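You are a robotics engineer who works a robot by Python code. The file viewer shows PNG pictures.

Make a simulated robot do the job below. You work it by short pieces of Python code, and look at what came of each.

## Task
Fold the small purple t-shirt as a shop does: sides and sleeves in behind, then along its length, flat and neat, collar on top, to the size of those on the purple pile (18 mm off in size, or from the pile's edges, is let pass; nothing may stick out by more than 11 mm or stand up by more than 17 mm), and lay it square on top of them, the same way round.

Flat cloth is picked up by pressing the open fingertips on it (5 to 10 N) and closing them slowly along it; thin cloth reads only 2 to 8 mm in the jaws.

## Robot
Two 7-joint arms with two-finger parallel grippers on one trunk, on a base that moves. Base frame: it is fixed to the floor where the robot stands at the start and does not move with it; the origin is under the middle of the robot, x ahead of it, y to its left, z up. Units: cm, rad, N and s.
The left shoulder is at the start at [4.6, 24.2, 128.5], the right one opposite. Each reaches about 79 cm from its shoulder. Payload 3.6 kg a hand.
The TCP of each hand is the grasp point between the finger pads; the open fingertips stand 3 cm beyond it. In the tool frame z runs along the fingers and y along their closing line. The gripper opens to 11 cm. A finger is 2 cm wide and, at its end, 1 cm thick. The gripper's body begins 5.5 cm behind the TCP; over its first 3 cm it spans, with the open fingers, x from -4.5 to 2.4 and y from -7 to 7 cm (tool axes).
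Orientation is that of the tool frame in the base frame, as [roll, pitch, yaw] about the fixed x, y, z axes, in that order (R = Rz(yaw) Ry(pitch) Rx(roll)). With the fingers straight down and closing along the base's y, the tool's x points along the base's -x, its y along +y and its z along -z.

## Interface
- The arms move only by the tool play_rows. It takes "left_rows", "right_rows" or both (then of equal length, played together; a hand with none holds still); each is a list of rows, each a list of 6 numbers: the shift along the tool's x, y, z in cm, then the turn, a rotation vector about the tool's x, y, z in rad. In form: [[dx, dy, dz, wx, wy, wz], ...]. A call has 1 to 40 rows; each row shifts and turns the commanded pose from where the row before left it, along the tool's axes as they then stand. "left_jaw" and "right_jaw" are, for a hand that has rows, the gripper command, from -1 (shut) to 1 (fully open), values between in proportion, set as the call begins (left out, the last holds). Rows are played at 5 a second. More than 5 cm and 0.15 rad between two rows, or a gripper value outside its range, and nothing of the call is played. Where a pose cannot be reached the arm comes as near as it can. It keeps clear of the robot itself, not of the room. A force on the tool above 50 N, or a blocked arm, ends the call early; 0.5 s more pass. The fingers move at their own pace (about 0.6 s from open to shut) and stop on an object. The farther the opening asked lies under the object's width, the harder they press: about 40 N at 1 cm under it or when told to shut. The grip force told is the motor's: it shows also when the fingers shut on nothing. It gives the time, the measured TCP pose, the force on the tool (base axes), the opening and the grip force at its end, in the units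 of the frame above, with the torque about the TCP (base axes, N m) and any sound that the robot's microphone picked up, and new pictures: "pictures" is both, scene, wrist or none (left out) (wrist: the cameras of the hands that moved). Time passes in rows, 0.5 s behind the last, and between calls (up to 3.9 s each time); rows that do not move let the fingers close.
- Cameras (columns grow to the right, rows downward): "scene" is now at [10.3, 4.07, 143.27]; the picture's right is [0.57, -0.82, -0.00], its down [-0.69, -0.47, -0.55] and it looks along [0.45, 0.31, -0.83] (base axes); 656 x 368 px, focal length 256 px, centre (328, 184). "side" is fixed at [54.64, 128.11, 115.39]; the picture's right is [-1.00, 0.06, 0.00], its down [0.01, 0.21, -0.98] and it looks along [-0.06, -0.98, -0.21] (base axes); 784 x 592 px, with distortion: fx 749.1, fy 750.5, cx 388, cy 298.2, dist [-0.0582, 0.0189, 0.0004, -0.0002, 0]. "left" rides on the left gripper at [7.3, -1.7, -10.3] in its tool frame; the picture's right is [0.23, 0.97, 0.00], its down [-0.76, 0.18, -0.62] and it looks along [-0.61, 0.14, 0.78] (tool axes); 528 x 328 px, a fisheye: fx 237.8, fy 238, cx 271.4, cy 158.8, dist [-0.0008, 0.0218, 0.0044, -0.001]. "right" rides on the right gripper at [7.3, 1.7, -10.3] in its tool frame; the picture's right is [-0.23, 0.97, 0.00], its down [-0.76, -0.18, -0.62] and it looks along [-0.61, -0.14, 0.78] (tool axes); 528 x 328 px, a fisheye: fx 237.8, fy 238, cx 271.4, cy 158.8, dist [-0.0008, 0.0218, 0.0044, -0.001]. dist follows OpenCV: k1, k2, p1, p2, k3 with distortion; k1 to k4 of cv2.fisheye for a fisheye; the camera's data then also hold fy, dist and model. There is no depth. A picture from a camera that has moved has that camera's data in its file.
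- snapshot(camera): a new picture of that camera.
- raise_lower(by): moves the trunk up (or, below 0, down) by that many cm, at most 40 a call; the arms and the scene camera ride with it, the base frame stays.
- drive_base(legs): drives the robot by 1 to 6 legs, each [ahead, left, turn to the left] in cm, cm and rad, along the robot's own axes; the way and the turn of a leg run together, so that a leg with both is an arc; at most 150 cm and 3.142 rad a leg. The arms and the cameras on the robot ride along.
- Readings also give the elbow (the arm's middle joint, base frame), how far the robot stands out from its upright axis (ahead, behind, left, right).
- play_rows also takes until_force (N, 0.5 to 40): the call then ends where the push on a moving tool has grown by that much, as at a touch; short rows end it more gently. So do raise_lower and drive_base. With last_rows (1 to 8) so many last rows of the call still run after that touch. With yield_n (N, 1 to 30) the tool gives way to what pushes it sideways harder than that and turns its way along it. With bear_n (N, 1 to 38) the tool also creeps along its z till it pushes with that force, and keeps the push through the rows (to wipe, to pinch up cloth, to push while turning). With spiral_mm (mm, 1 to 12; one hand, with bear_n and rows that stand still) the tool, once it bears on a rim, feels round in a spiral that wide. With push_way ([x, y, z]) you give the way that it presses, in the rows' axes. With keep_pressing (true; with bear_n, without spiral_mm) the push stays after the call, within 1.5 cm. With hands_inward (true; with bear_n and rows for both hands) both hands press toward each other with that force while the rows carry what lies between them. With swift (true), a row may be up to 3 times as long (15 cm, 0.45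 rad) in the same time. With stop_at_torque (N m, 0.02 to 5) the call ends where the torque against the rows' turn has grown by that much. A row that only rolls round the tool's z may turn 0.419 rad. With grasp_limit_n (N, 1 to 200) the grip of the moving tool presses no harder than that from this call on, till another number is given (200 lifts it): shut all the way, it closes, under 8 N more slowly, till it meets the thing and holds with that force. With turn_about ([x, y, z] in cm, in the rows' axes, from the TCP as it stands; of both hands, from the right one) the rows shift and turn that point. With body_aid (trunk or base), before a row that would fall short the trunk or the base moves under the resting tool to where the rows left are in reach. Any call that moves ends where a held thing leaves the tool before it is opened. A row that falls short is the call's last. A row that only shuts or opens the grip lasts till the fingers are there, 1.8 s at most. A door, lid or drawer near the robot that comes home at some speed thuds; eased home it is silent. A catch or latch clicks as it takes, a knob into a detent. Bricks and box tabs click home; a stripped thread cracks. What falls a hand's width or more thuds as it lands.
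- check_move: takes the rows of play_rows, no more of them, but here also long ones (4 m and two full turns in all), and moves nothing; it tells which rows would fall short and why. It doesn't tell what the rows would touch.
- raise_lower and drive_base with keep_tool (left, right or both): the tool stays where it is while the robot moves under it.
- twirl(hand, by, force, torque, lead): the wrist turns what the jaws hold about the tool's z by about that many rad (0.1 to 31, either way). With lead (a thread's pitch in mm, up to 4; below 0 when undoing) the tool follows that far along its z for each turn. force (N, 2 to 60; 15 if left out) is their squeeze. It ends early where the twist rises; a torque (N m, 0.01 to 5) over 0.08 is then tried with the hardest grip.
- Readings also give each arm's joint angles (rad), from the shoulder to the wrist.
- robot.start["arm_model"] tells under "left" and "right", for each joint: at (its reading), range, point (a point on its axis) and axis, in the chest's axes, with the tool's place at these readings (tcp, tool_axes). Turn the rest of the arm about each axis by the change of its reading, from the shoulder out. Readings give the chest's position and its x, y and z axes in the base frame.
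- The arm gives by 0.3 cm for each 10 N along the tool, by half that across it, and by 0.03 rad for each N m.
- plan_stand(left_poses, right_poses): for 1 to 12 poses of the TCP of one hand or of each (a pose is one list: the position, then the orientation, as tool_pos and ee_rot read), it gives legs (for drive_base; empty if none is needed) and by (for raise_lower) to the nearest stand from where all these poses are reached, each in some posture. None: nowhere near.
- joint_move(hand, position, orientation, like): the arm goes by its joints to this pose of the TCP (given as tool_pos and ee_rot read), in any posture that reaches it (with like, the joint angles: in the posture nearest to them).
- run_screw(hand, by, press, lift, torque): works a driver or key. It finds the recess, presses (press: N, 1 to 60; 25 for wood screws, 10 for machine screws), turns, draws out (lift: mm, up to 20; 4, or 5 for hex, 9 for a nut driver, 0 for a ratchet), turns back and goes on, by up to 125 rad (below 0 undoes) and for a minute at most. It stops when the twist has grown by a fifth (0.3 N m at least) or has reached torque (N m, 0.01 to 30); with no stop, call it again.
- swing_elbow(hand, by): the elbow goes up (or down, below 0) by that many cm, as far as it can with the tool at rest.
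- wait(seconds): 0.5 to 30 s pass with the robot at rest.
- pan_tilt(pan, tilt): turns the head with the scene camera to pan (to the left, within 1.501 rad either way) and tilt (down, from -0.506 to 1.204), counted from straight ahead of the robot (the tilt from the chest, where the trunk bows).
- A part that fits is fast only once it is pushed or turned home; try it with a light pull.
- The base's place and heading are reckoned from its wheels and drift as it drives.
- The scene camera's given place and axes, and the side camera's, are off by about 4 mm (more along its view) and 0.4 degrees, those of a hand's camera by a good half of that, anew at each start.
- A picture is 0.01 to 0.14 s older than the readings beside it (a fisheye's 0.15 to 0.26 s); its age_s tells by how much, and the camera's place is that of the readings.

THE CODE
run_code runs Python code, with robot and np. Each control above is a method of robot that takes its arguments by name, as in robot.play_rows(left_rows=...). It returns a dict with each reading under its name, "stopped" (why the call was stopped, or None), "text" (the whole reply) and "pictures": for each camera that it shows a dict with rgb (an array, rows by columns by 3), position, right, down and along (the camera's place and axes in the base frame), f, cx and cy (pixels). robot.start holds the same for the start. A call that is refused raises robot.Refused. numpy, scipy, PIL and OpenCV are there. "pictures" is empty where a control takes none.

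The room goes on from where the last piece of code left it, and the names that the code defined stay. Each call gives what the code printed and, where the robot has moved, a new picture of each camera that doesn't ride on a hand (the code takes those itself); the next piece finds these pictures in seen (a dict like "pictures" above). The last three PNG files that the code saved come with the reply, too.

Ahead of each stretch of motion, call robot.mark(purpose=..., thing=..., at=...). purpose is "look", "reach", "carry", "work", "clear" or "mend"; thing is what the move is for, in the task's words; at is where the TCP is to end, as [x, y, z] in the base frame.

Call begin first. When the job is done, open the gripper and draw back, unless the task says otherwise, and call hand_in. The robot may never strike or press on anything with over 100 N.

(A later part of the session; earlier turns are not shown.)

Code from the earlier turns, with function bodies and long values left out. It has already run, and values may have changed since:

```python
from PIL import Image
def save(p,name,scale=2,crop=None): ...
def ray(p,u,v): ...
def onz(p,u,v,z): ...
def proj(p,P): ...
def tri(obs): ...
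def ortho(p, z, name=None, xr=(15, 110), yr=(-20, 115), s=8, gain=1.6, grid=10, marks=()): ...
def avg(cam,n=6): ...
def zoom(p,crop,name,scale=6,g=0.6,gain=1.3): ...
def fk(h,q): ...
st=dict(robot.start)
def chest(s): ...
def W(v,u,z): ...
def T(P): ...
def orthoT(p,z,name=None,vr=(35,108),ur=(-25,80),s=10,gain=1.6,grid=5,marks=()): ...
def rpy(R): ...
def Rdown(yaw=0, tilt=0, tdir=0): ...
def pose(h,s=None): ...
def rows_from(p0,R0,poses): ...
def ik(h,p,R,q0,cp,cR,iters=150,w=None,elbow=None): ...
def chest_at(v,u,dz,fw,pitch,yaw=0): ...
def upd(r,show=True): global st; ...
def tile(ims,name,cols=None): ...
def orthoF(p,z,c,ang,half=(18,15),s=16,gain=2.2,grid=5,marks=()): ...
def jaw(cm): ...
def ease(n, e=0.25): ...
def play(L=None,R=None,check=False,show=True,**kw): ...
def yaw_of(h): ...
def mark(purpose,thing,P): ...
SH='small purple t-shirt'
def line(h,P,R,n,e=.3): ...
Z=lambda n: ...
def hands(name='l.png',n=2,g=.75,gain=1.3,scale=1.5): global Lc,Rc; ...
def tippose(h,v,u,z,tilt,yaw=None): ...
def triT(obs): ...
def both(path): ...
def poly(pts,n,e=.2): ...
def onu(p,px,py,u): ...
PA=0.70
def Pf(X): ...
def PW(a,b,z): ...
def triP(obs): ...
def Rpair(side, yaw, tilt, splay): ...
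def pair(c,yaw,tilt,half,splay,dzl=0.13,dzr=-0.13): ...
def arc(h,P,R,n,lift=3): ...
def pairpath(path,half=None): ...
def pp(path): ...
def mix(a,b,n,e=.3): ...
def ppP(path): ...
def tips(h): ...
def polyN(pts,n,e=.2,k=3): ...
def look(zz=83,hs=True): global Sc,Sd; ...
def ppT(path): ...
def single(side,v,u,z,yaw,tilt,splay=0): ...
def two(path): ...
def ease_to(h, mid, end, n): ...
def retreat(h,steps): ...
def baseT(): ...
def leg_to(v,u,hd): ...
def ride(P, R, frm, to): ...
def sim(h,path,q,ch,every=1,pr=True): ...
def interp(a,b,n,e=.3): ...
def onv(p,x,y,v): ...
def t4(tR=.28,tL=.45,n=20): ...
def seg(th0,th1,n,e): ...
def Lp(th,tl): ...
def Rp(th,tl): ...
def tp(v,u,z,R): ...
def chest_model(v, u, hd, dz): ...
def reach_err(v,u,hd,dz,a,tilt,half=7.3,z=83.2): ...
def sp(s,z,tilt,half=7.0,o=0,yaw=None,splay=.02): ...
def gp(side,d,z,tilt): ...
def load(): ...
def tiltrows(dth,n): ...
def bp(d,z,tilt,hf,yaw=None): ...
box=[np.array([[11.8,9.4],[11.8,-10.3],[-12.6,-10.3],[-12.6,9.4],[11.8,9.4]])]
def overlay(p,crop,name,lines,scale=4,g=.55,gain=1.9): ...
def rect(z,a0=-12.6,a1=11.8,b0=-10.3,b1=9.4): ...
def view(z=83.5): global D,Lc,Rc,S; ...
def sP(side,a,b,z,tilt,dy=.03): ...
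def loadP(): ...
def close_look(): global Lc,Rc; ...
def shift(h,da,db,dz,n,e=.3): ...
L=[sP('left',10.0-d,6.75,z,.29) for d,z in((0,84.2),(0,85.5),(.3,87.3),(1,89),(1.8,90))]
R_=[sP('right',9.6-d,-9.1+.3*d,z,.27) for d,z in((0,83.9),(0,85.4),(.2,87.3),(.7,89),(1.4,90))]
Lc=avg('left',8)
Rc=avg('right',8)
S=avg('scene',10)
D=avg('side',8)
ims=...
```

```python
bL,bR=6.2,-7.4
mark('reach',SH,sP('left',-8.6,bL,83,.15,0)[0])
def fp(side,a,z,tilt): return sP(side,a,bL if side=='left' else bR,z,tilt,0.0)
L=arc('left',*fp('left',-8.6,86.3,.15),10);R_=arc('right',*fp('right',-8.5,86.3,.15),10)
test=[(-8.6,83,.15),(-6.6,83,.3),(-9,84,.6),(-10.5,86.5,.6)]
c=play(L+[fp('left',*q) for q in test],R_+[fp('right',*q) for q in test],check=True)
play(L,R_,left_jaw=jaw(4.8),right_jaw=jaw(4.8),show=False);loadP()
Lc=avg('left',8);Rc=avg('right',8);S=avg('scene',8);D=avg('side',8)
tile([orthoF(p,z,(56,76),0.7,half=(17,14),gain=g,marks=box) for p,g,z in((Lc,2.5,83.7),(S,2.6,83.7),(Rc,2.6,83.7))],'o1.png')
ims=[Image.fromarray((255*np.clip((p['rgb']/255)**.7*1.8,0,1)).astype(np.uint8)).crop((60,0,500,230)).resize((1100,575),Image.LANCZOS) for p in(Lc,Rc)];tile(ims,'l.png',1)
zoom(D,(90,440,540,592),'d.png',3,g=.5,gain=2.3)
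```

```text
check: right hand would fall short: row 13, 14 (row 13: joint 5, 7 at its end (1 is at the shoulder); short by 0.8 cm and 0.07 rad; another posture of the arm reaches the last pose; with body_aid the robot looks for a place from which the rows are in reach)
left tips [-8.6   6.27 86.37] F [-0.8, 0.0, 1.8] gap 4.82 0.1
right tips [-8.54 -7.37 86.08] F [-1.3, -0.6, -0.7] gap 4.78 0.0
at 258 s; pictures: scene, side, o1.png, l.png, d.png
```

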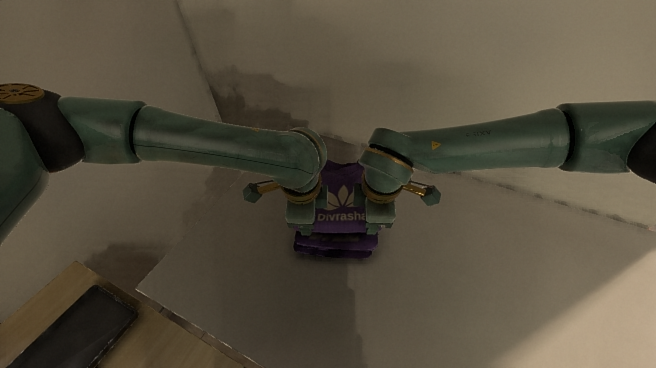

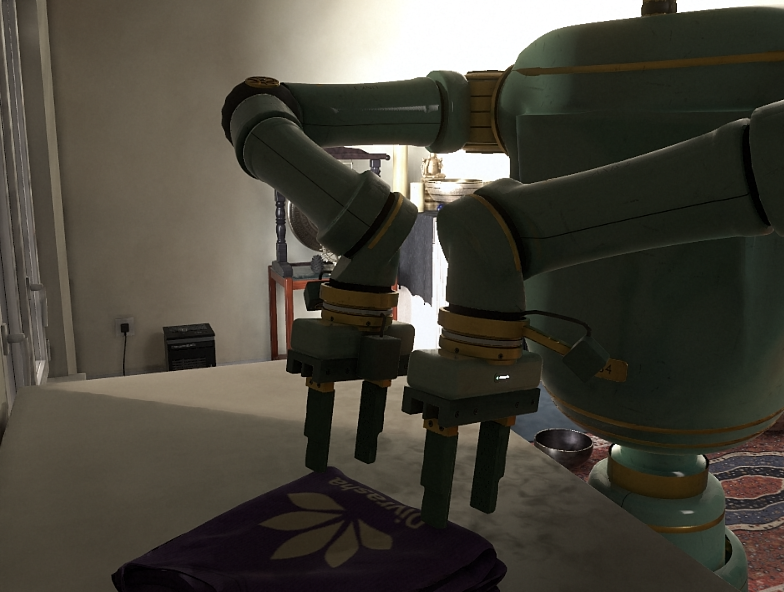

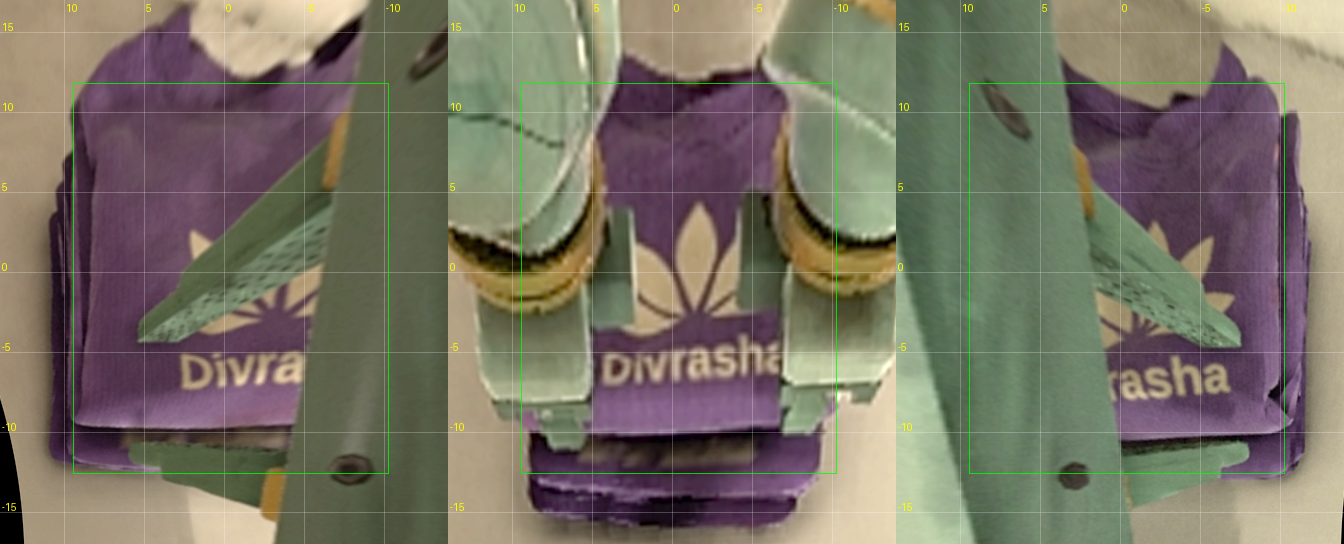

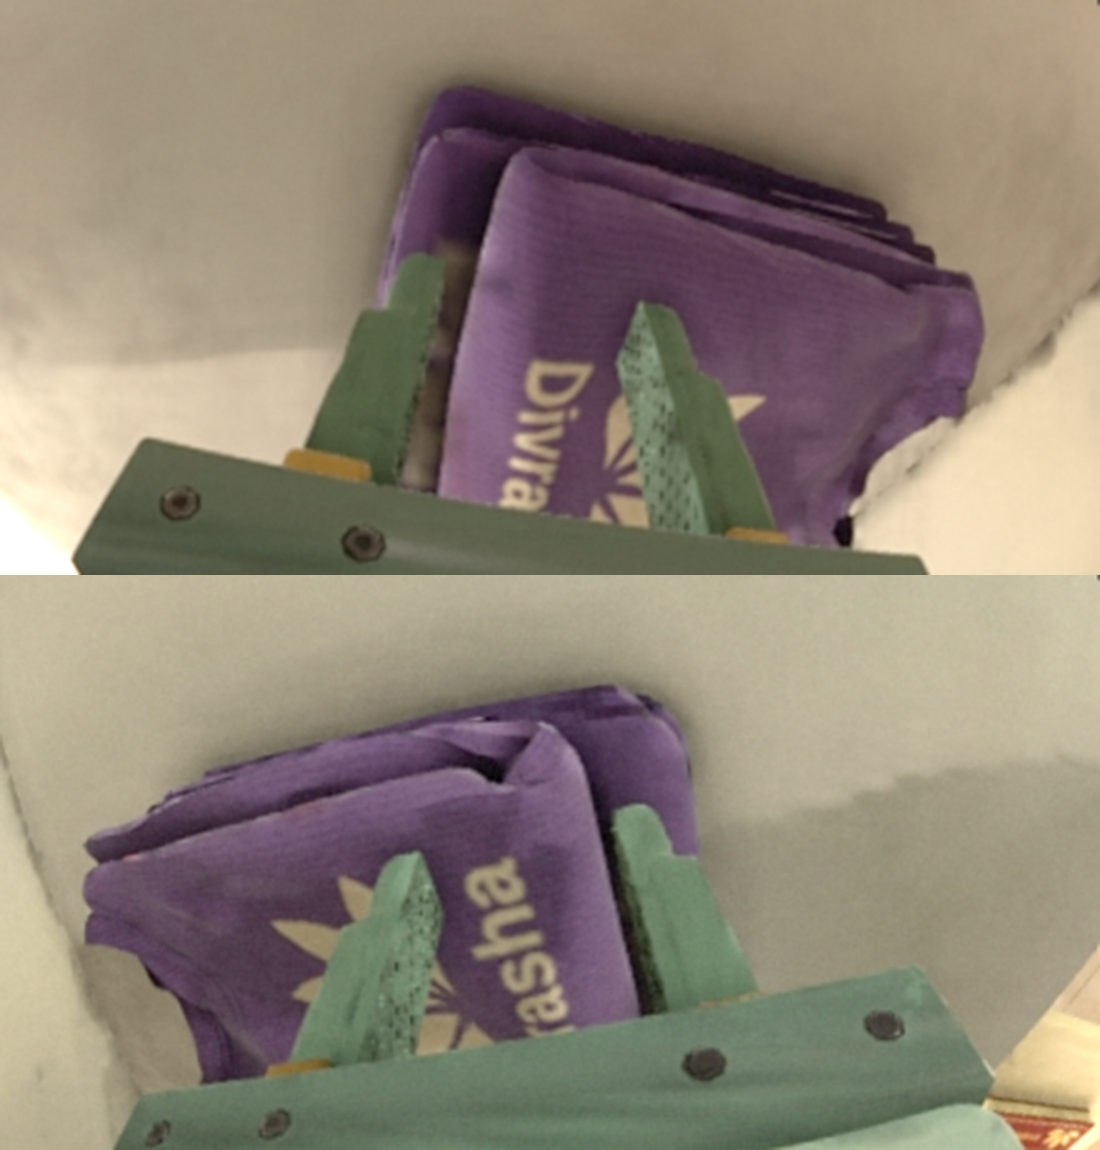

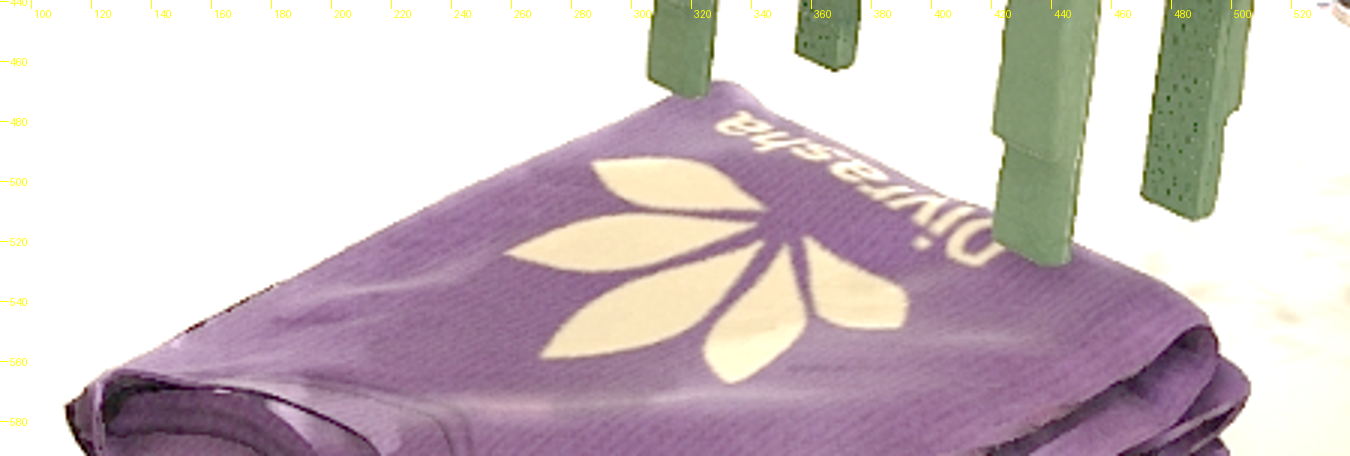

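```python
L=line('left',*fp('left',-8.7,83.3,.15),5);R_=line('right',*fp('right',-8.9,83.1,.15),5)
mark('reach',SH,L[-1][0])
play(L,R_,show=False);loadP()
upd(robot.play_rows(left_rows=Z(6),right_rows=Z(6),bear_n=4),False);loadP()
for h in('left','right'):
    t=np.array(st[h+'_ft_torque']);print(h,'torque about b',round(float(t@np.array([-np.sin(PA),np.cos(PA),0])),3))
close_look();D=avg('side',8);zoom(D,(290,420,540,592),'d.png',4,g=.5,gain=2.3)
```

```text
left tips [-8.68  6.19 83.49] F [-1.6, 0.0, 1.6] gap 4.82 0.0
right tips [-8.86 -7.4  83.05] F [-1.1, 0.2, 0.2] gap 4.78 0.1
left tips [-8.7   6.19 83.24] F [-0.9, 0.0, 2.5] gap 4.82 0.1
right tips [-8.85 -7.37 82.71] F [-1.4, -0.2, 3.2] gap 4.78 0.9
left torque about b -0.106
right torque about b -0.318
at 263 s; pictures: scene, side, a.png, b.png, d.png
```

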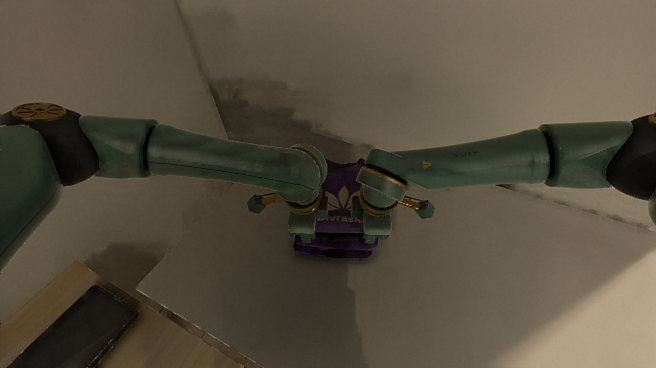

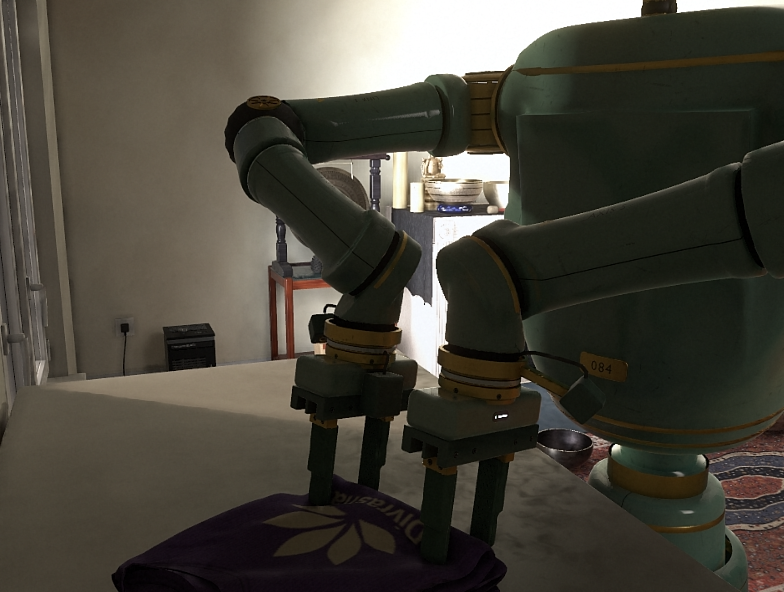

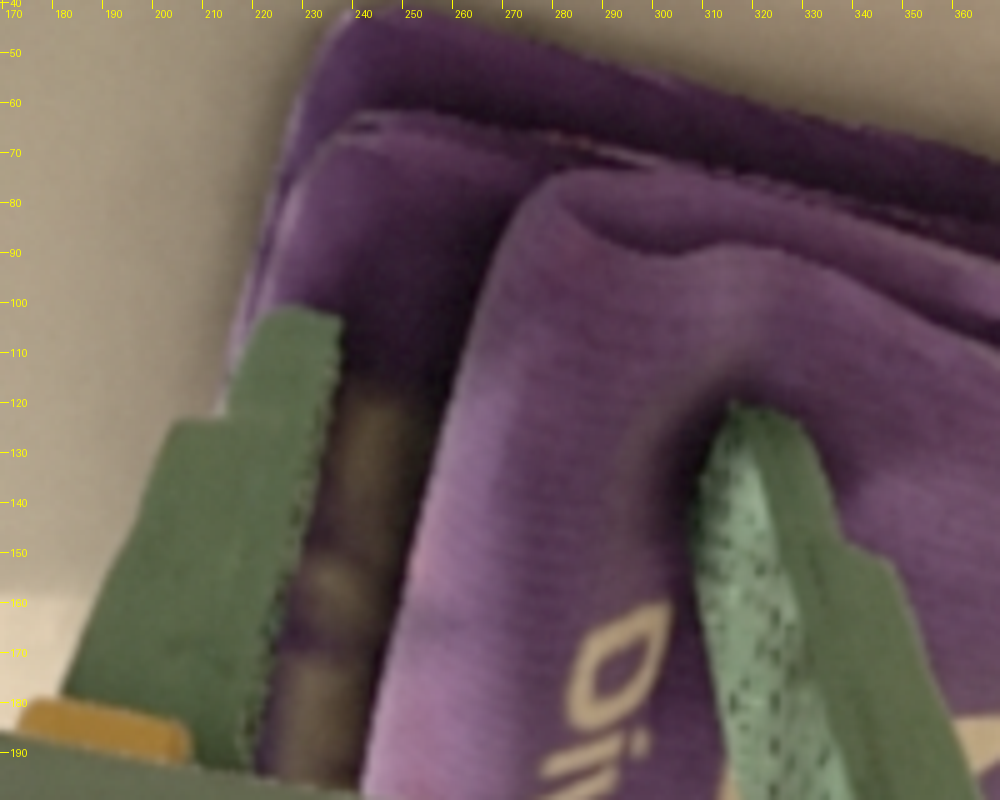

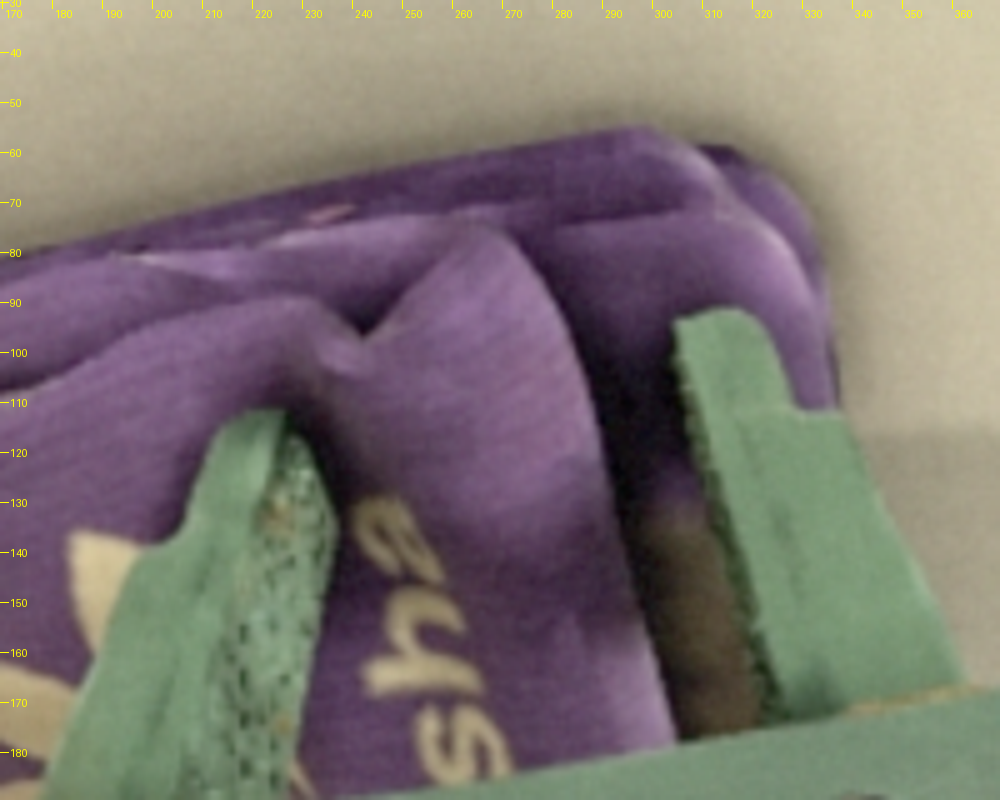

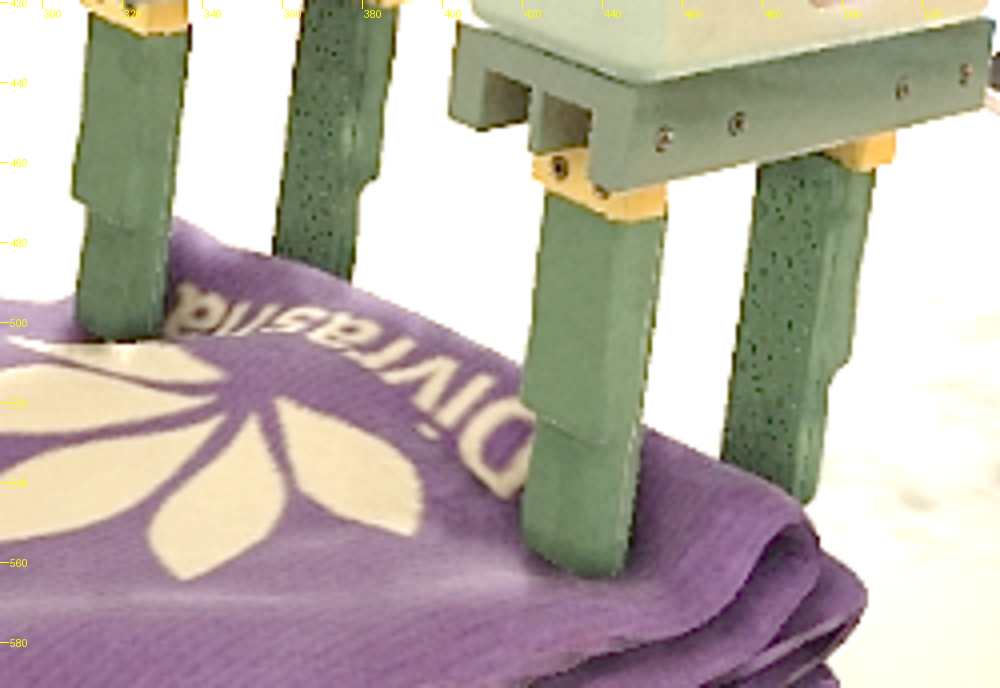

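```python
play(shift('left',.45,0,-.12,2),shift('right',.45,0,-.03,2),show=False)
play(shift('left',.7,0,.06,2),shift('right',.7,0,.07,2),left_jaw=jaw(3.4),right_jaw=jaw(3.4),show=False)
play(shift('left',.7,0,.06,2),shift('right',.7,0,.07,2),left_jaw=jaw(2.0),right_jaw=jaw(2.0),show=False);loadP()
play(shift('left',.15,0,.1,3),shift('right',.15,0,.1,3),left_jaw=-1,right_jaw=-1,grasp_limit_n=12,show=False);loadP()
close_look();D=avg('side',8);zoom(D,(90,420,540,592),'d.png',3,g=.5,gain=2.3)
```

```text
left tips [-6.78  6.18 83.25] F [-1.7, -0.5, 3.6] gap 2.04 1.1
right tips [-6.99 -7.37 82.88] F [-1.2, -0.6, 3.8] gap 1.97 2.8
left tips [-6.65  6.15 83.33] F [-1.2, -0.9, 2.7] gap 0.84 15.3
right tips [-6.94 -7.38 82.96] F [-2.6, -0.4, 3.9] gap 1.01 10.0
at 268 s; pictures: scene, side, a.png, b.png, d.png
```

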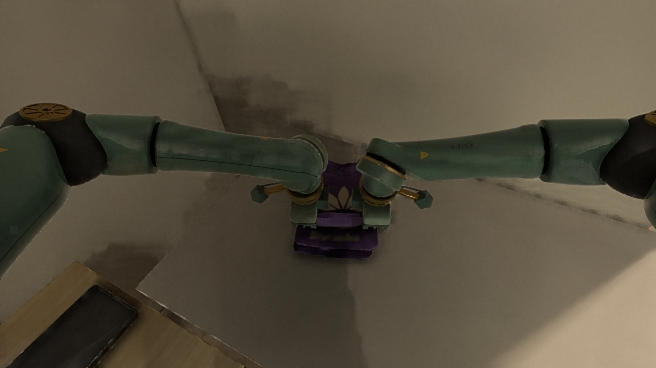

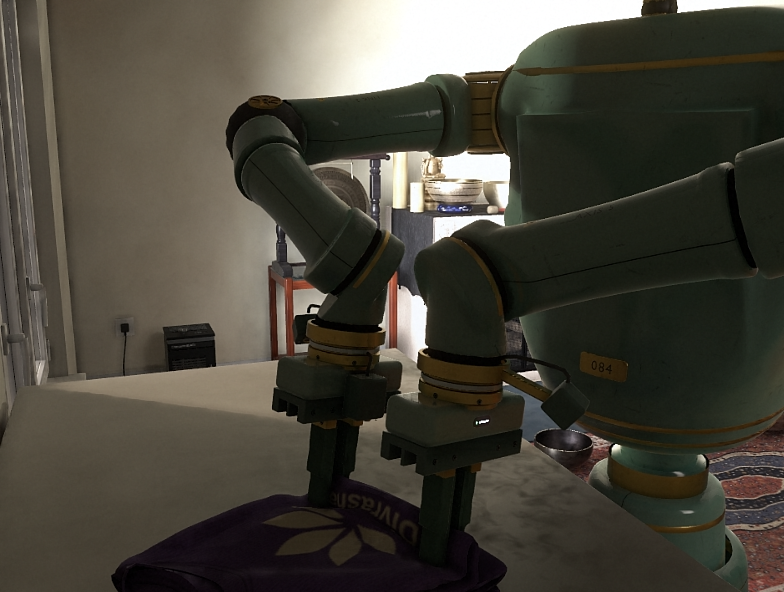

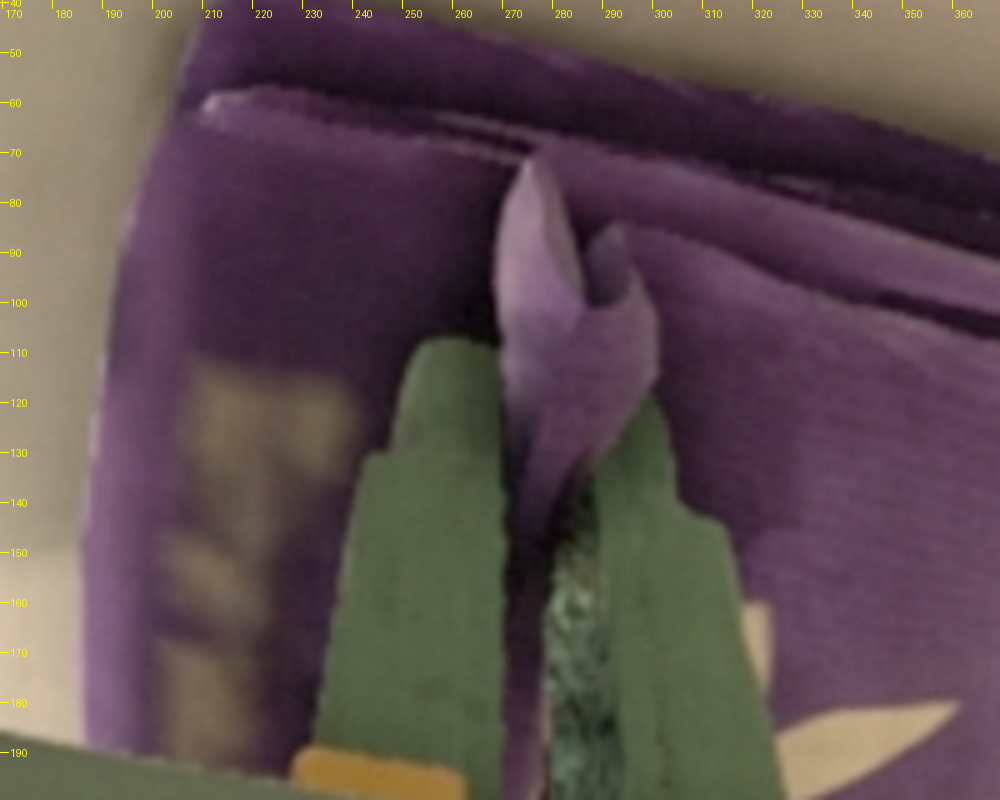

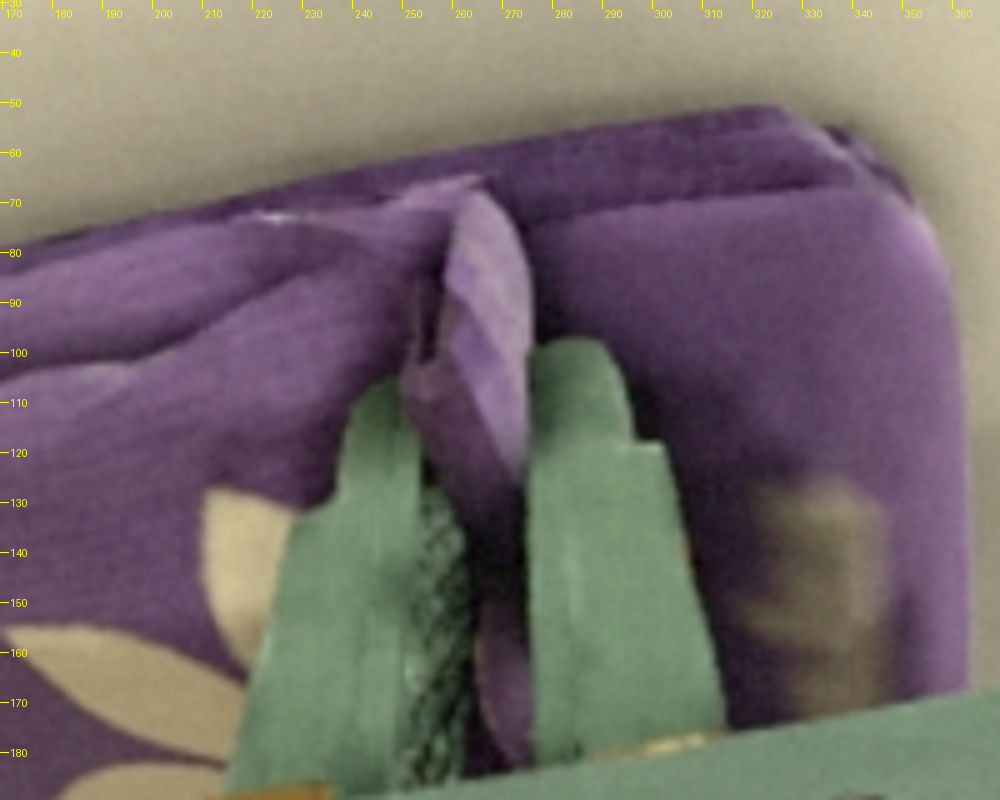

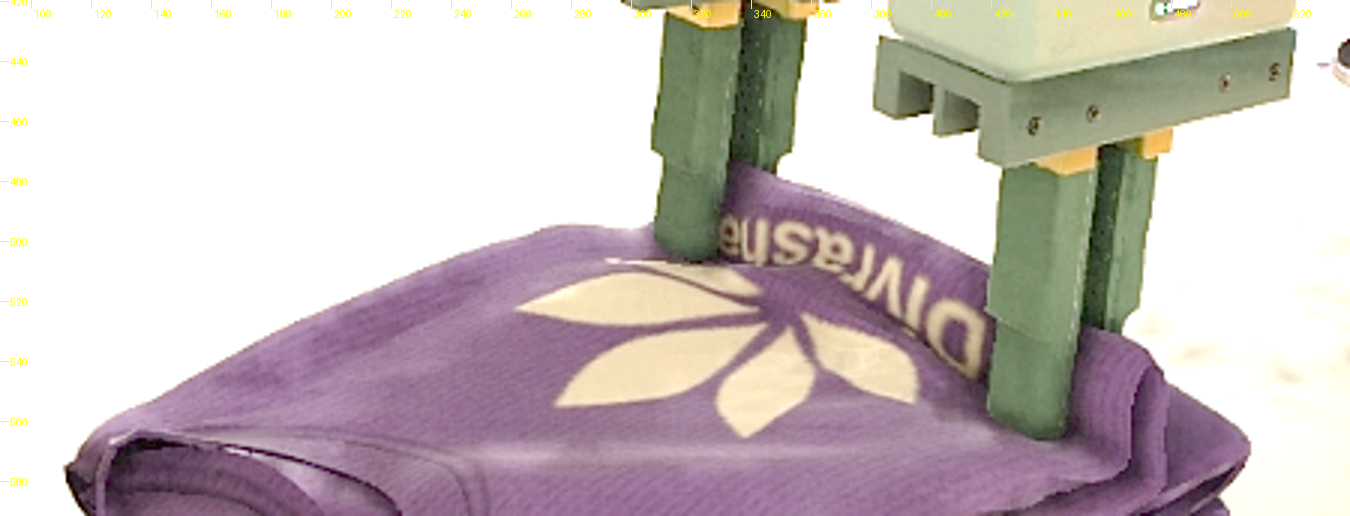

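```python
tl,tr=Pf(tips('left')),Pf(tips('right'))
ts=ease(8,.3)
L=[fp('left',tl[0]-2.1*t**1.5,83.2+.95*min(1,2.2*t),.15+.33*t) for t in ts];R_=[fp('right',tr[0]-2.1*t**1.5,83.1+.95*min(1,2.2*t),.15+.33*t) for t in ts]
mark('carry',SH,L[-1][0])
c=play(L,R_,check=True)
print('hem corner now / 2.2 back in the side picture',proj(D,[PW(12.4,-10.6,82.4),PW(10.2,-10.6,82.4)]).round(1))
if 'every row' in c['text']:
    play(L,R_,show=False);loadP()
    Lc=avg('left',8);Rc=avg('right',8);S=avg('scene',8);D=avg('side',8)
    tile([orthoF(p,z,(56,76),0.7,half=(17,14),gain=g,marks=box) for p,g,z in((Lc,2.5,83.7),(S,2.6,83.7),(Rc,2.6,83.7))],'o1.png')
    zoom(D,(90,420,540,592),'d.png',3,g=.5,gain=2.3)
```

```text
check: every row is in reach
hem corner now / 2.2 back in the side picture [[116.1 577.8]
 [142.7 567. ]]
left tips [-8.74  6.26 84.24] F [-0.8, 0.2, 1.9] gap 0.82 15.1
right tips [-8.87 -7.44 83.77] F [-1.5, -0.3, -0.8] gap 0.77 18.9
at 271 s; pictures: scene, side, o1.png, d.png
```

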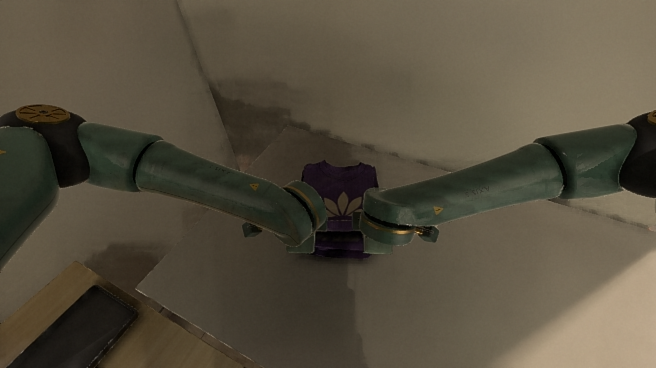

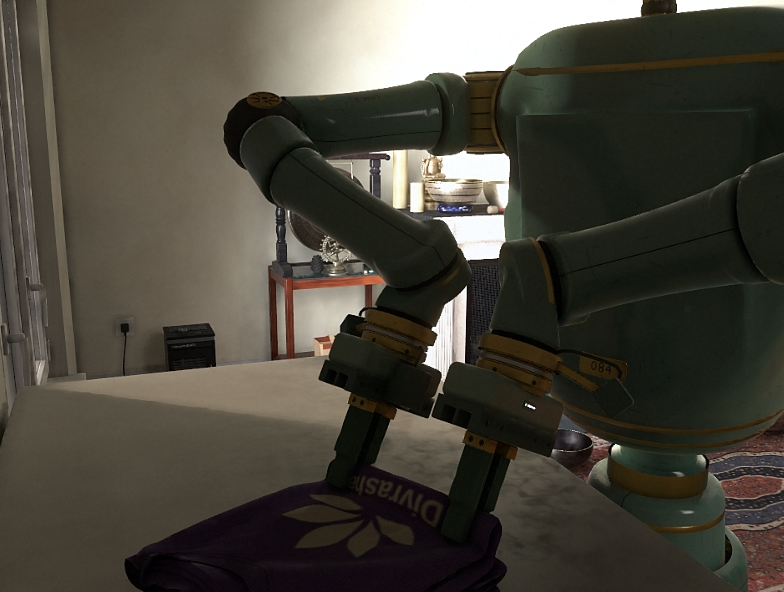

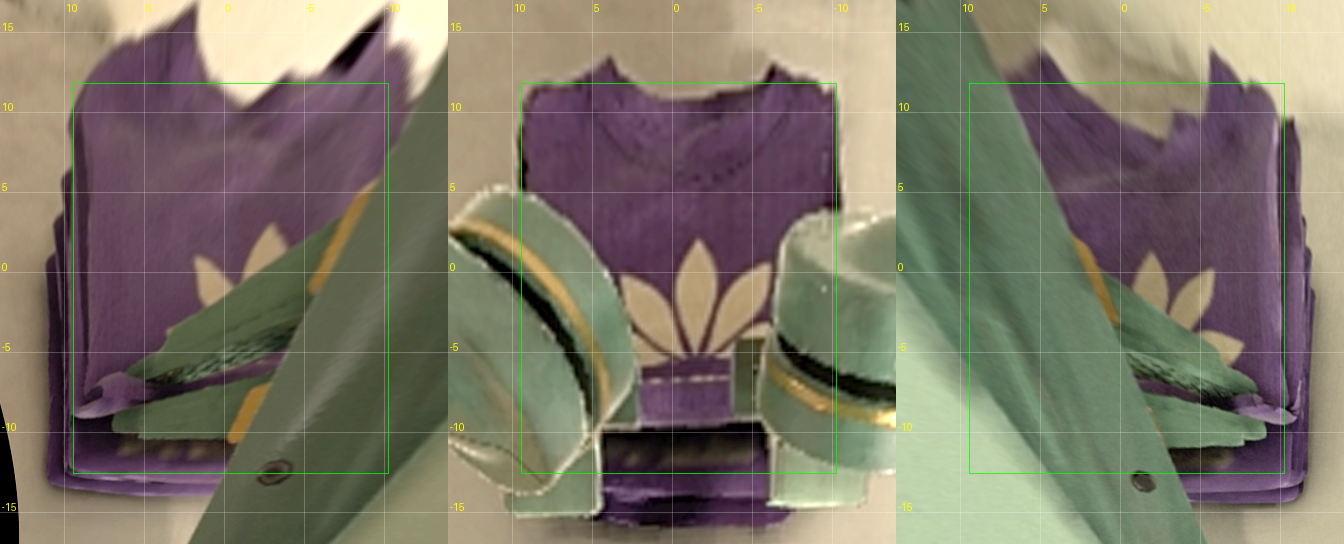

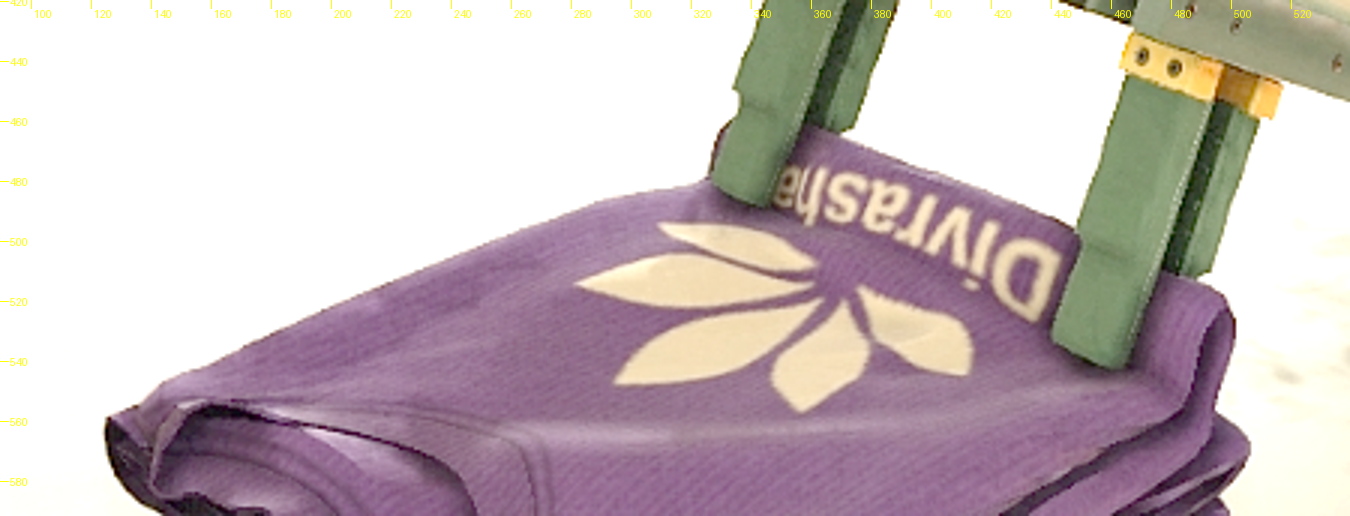

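```python
tl,tr=Pf(tips('left')),Pf(tips('right'))
L=[fp('left',tl[0]-.65*t,84.15,.48-.03*t) for t in ease(3,.3)];R_=[fp('right',tr[0]-.65*t,84.05,.48-.03*t) for t in ease(3,.3)]
rel=[(0,84.35,.45),(-.1,84.5,.45),(-.4,84.9,.44),(-1.0,85.8,.41),(-1.6,87.2,.35),(-1.8,88.8,.28),(-1.5,90.2,.22),(-1.0,91,.2)]
L2=[fp('left',tl[0]-.65+d,z,t) for d,z,t in rel];R2=[fp('right',tr[0]-.65+d,z,t) for d,z,t in rel]
c=play(L+L2,R_+R2,check=True)
if 'every row' in c['text']:
    play(L,R_,show=False)
    mark('clear',SH,L2[-1][0])
    play(L2,R2,left_jaw=jaw(5),right_jaw=jaw(5),show=False);loadP()
    Lc=avg('left',8);Rc=avg('right',8);S=avg('scene',8);D=avg('side',8)
    tile([orthoF(p,z,(56,76),0.7,half=(17,14),gain=g,marks=box) for p,g,z in((Lc,2.5,83.7),(S,2.6,83.7),(Rc,2.6,83.7))],'o1.png')
    zoom(D,(90,420,540,592),'d.png',3,g=.5,gain=2.3)
    ims=[Image.fromarray((255*np.clip((p['rgb']/255)**.7*1.8,0,1)).astype(np.uint8)).crop((60,0,500,230)).resize((1100,575),Image.LANCZOS) for p in(Lc,Rc)];tile(ims,'l.png',1)
```

```text
check: every row is in reach
left tips [-10.47   6.26  91.19] F [-1.1, 0.2, 1.5] gap 4.97 0.1
right tips [-10.51  -7.41  90.93] F [-1.2, -0.5, -1.1] gap 4.97 0.0
at 274 s; pictures: scene, side, o1.png, d.png, l.png
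```

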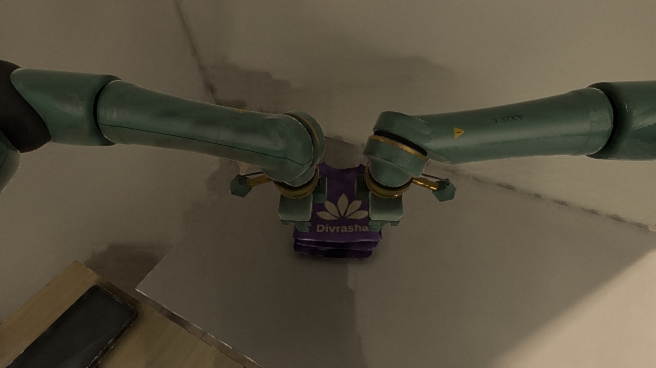

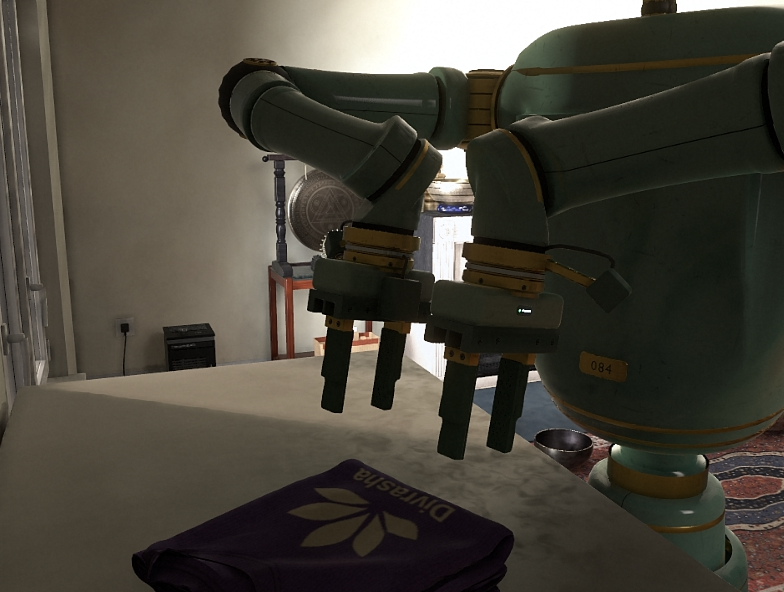

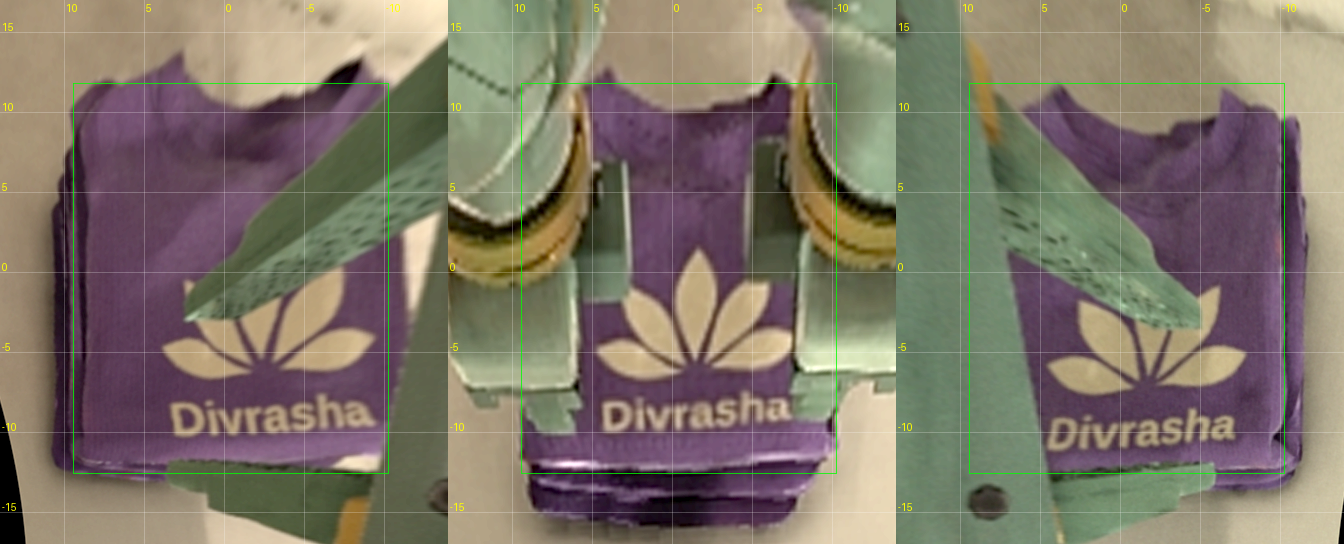

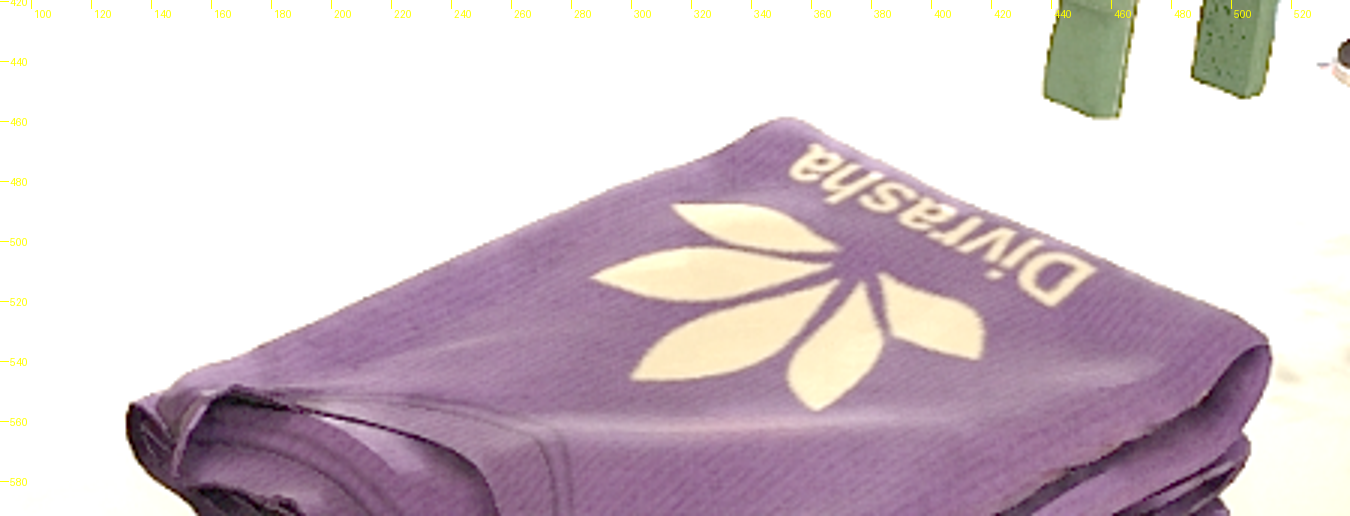

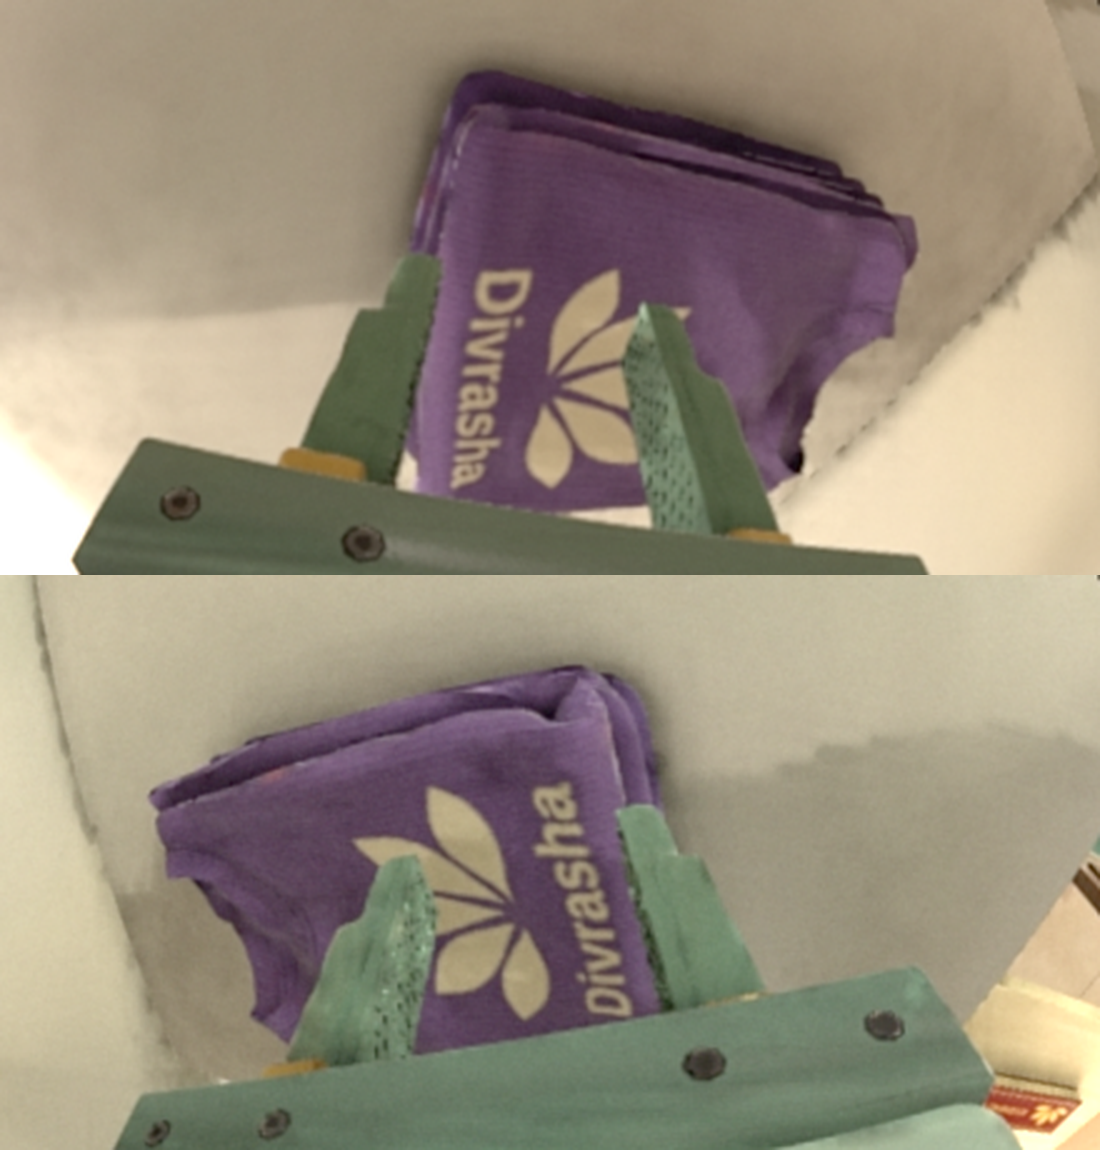

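```python
zoom(Lc,(215,20,435,215),'a.png',5,g=.7,gain=1.8);zoom(Rc,(110,25,335,200),'b.png',5,g=.7,gain=1.9);zoom(D,(120,445,525,592),'d.png',4,g=.5,gain=2.3)
```

```text
at 274 s; pictures: a.png, b.png, d.png
```

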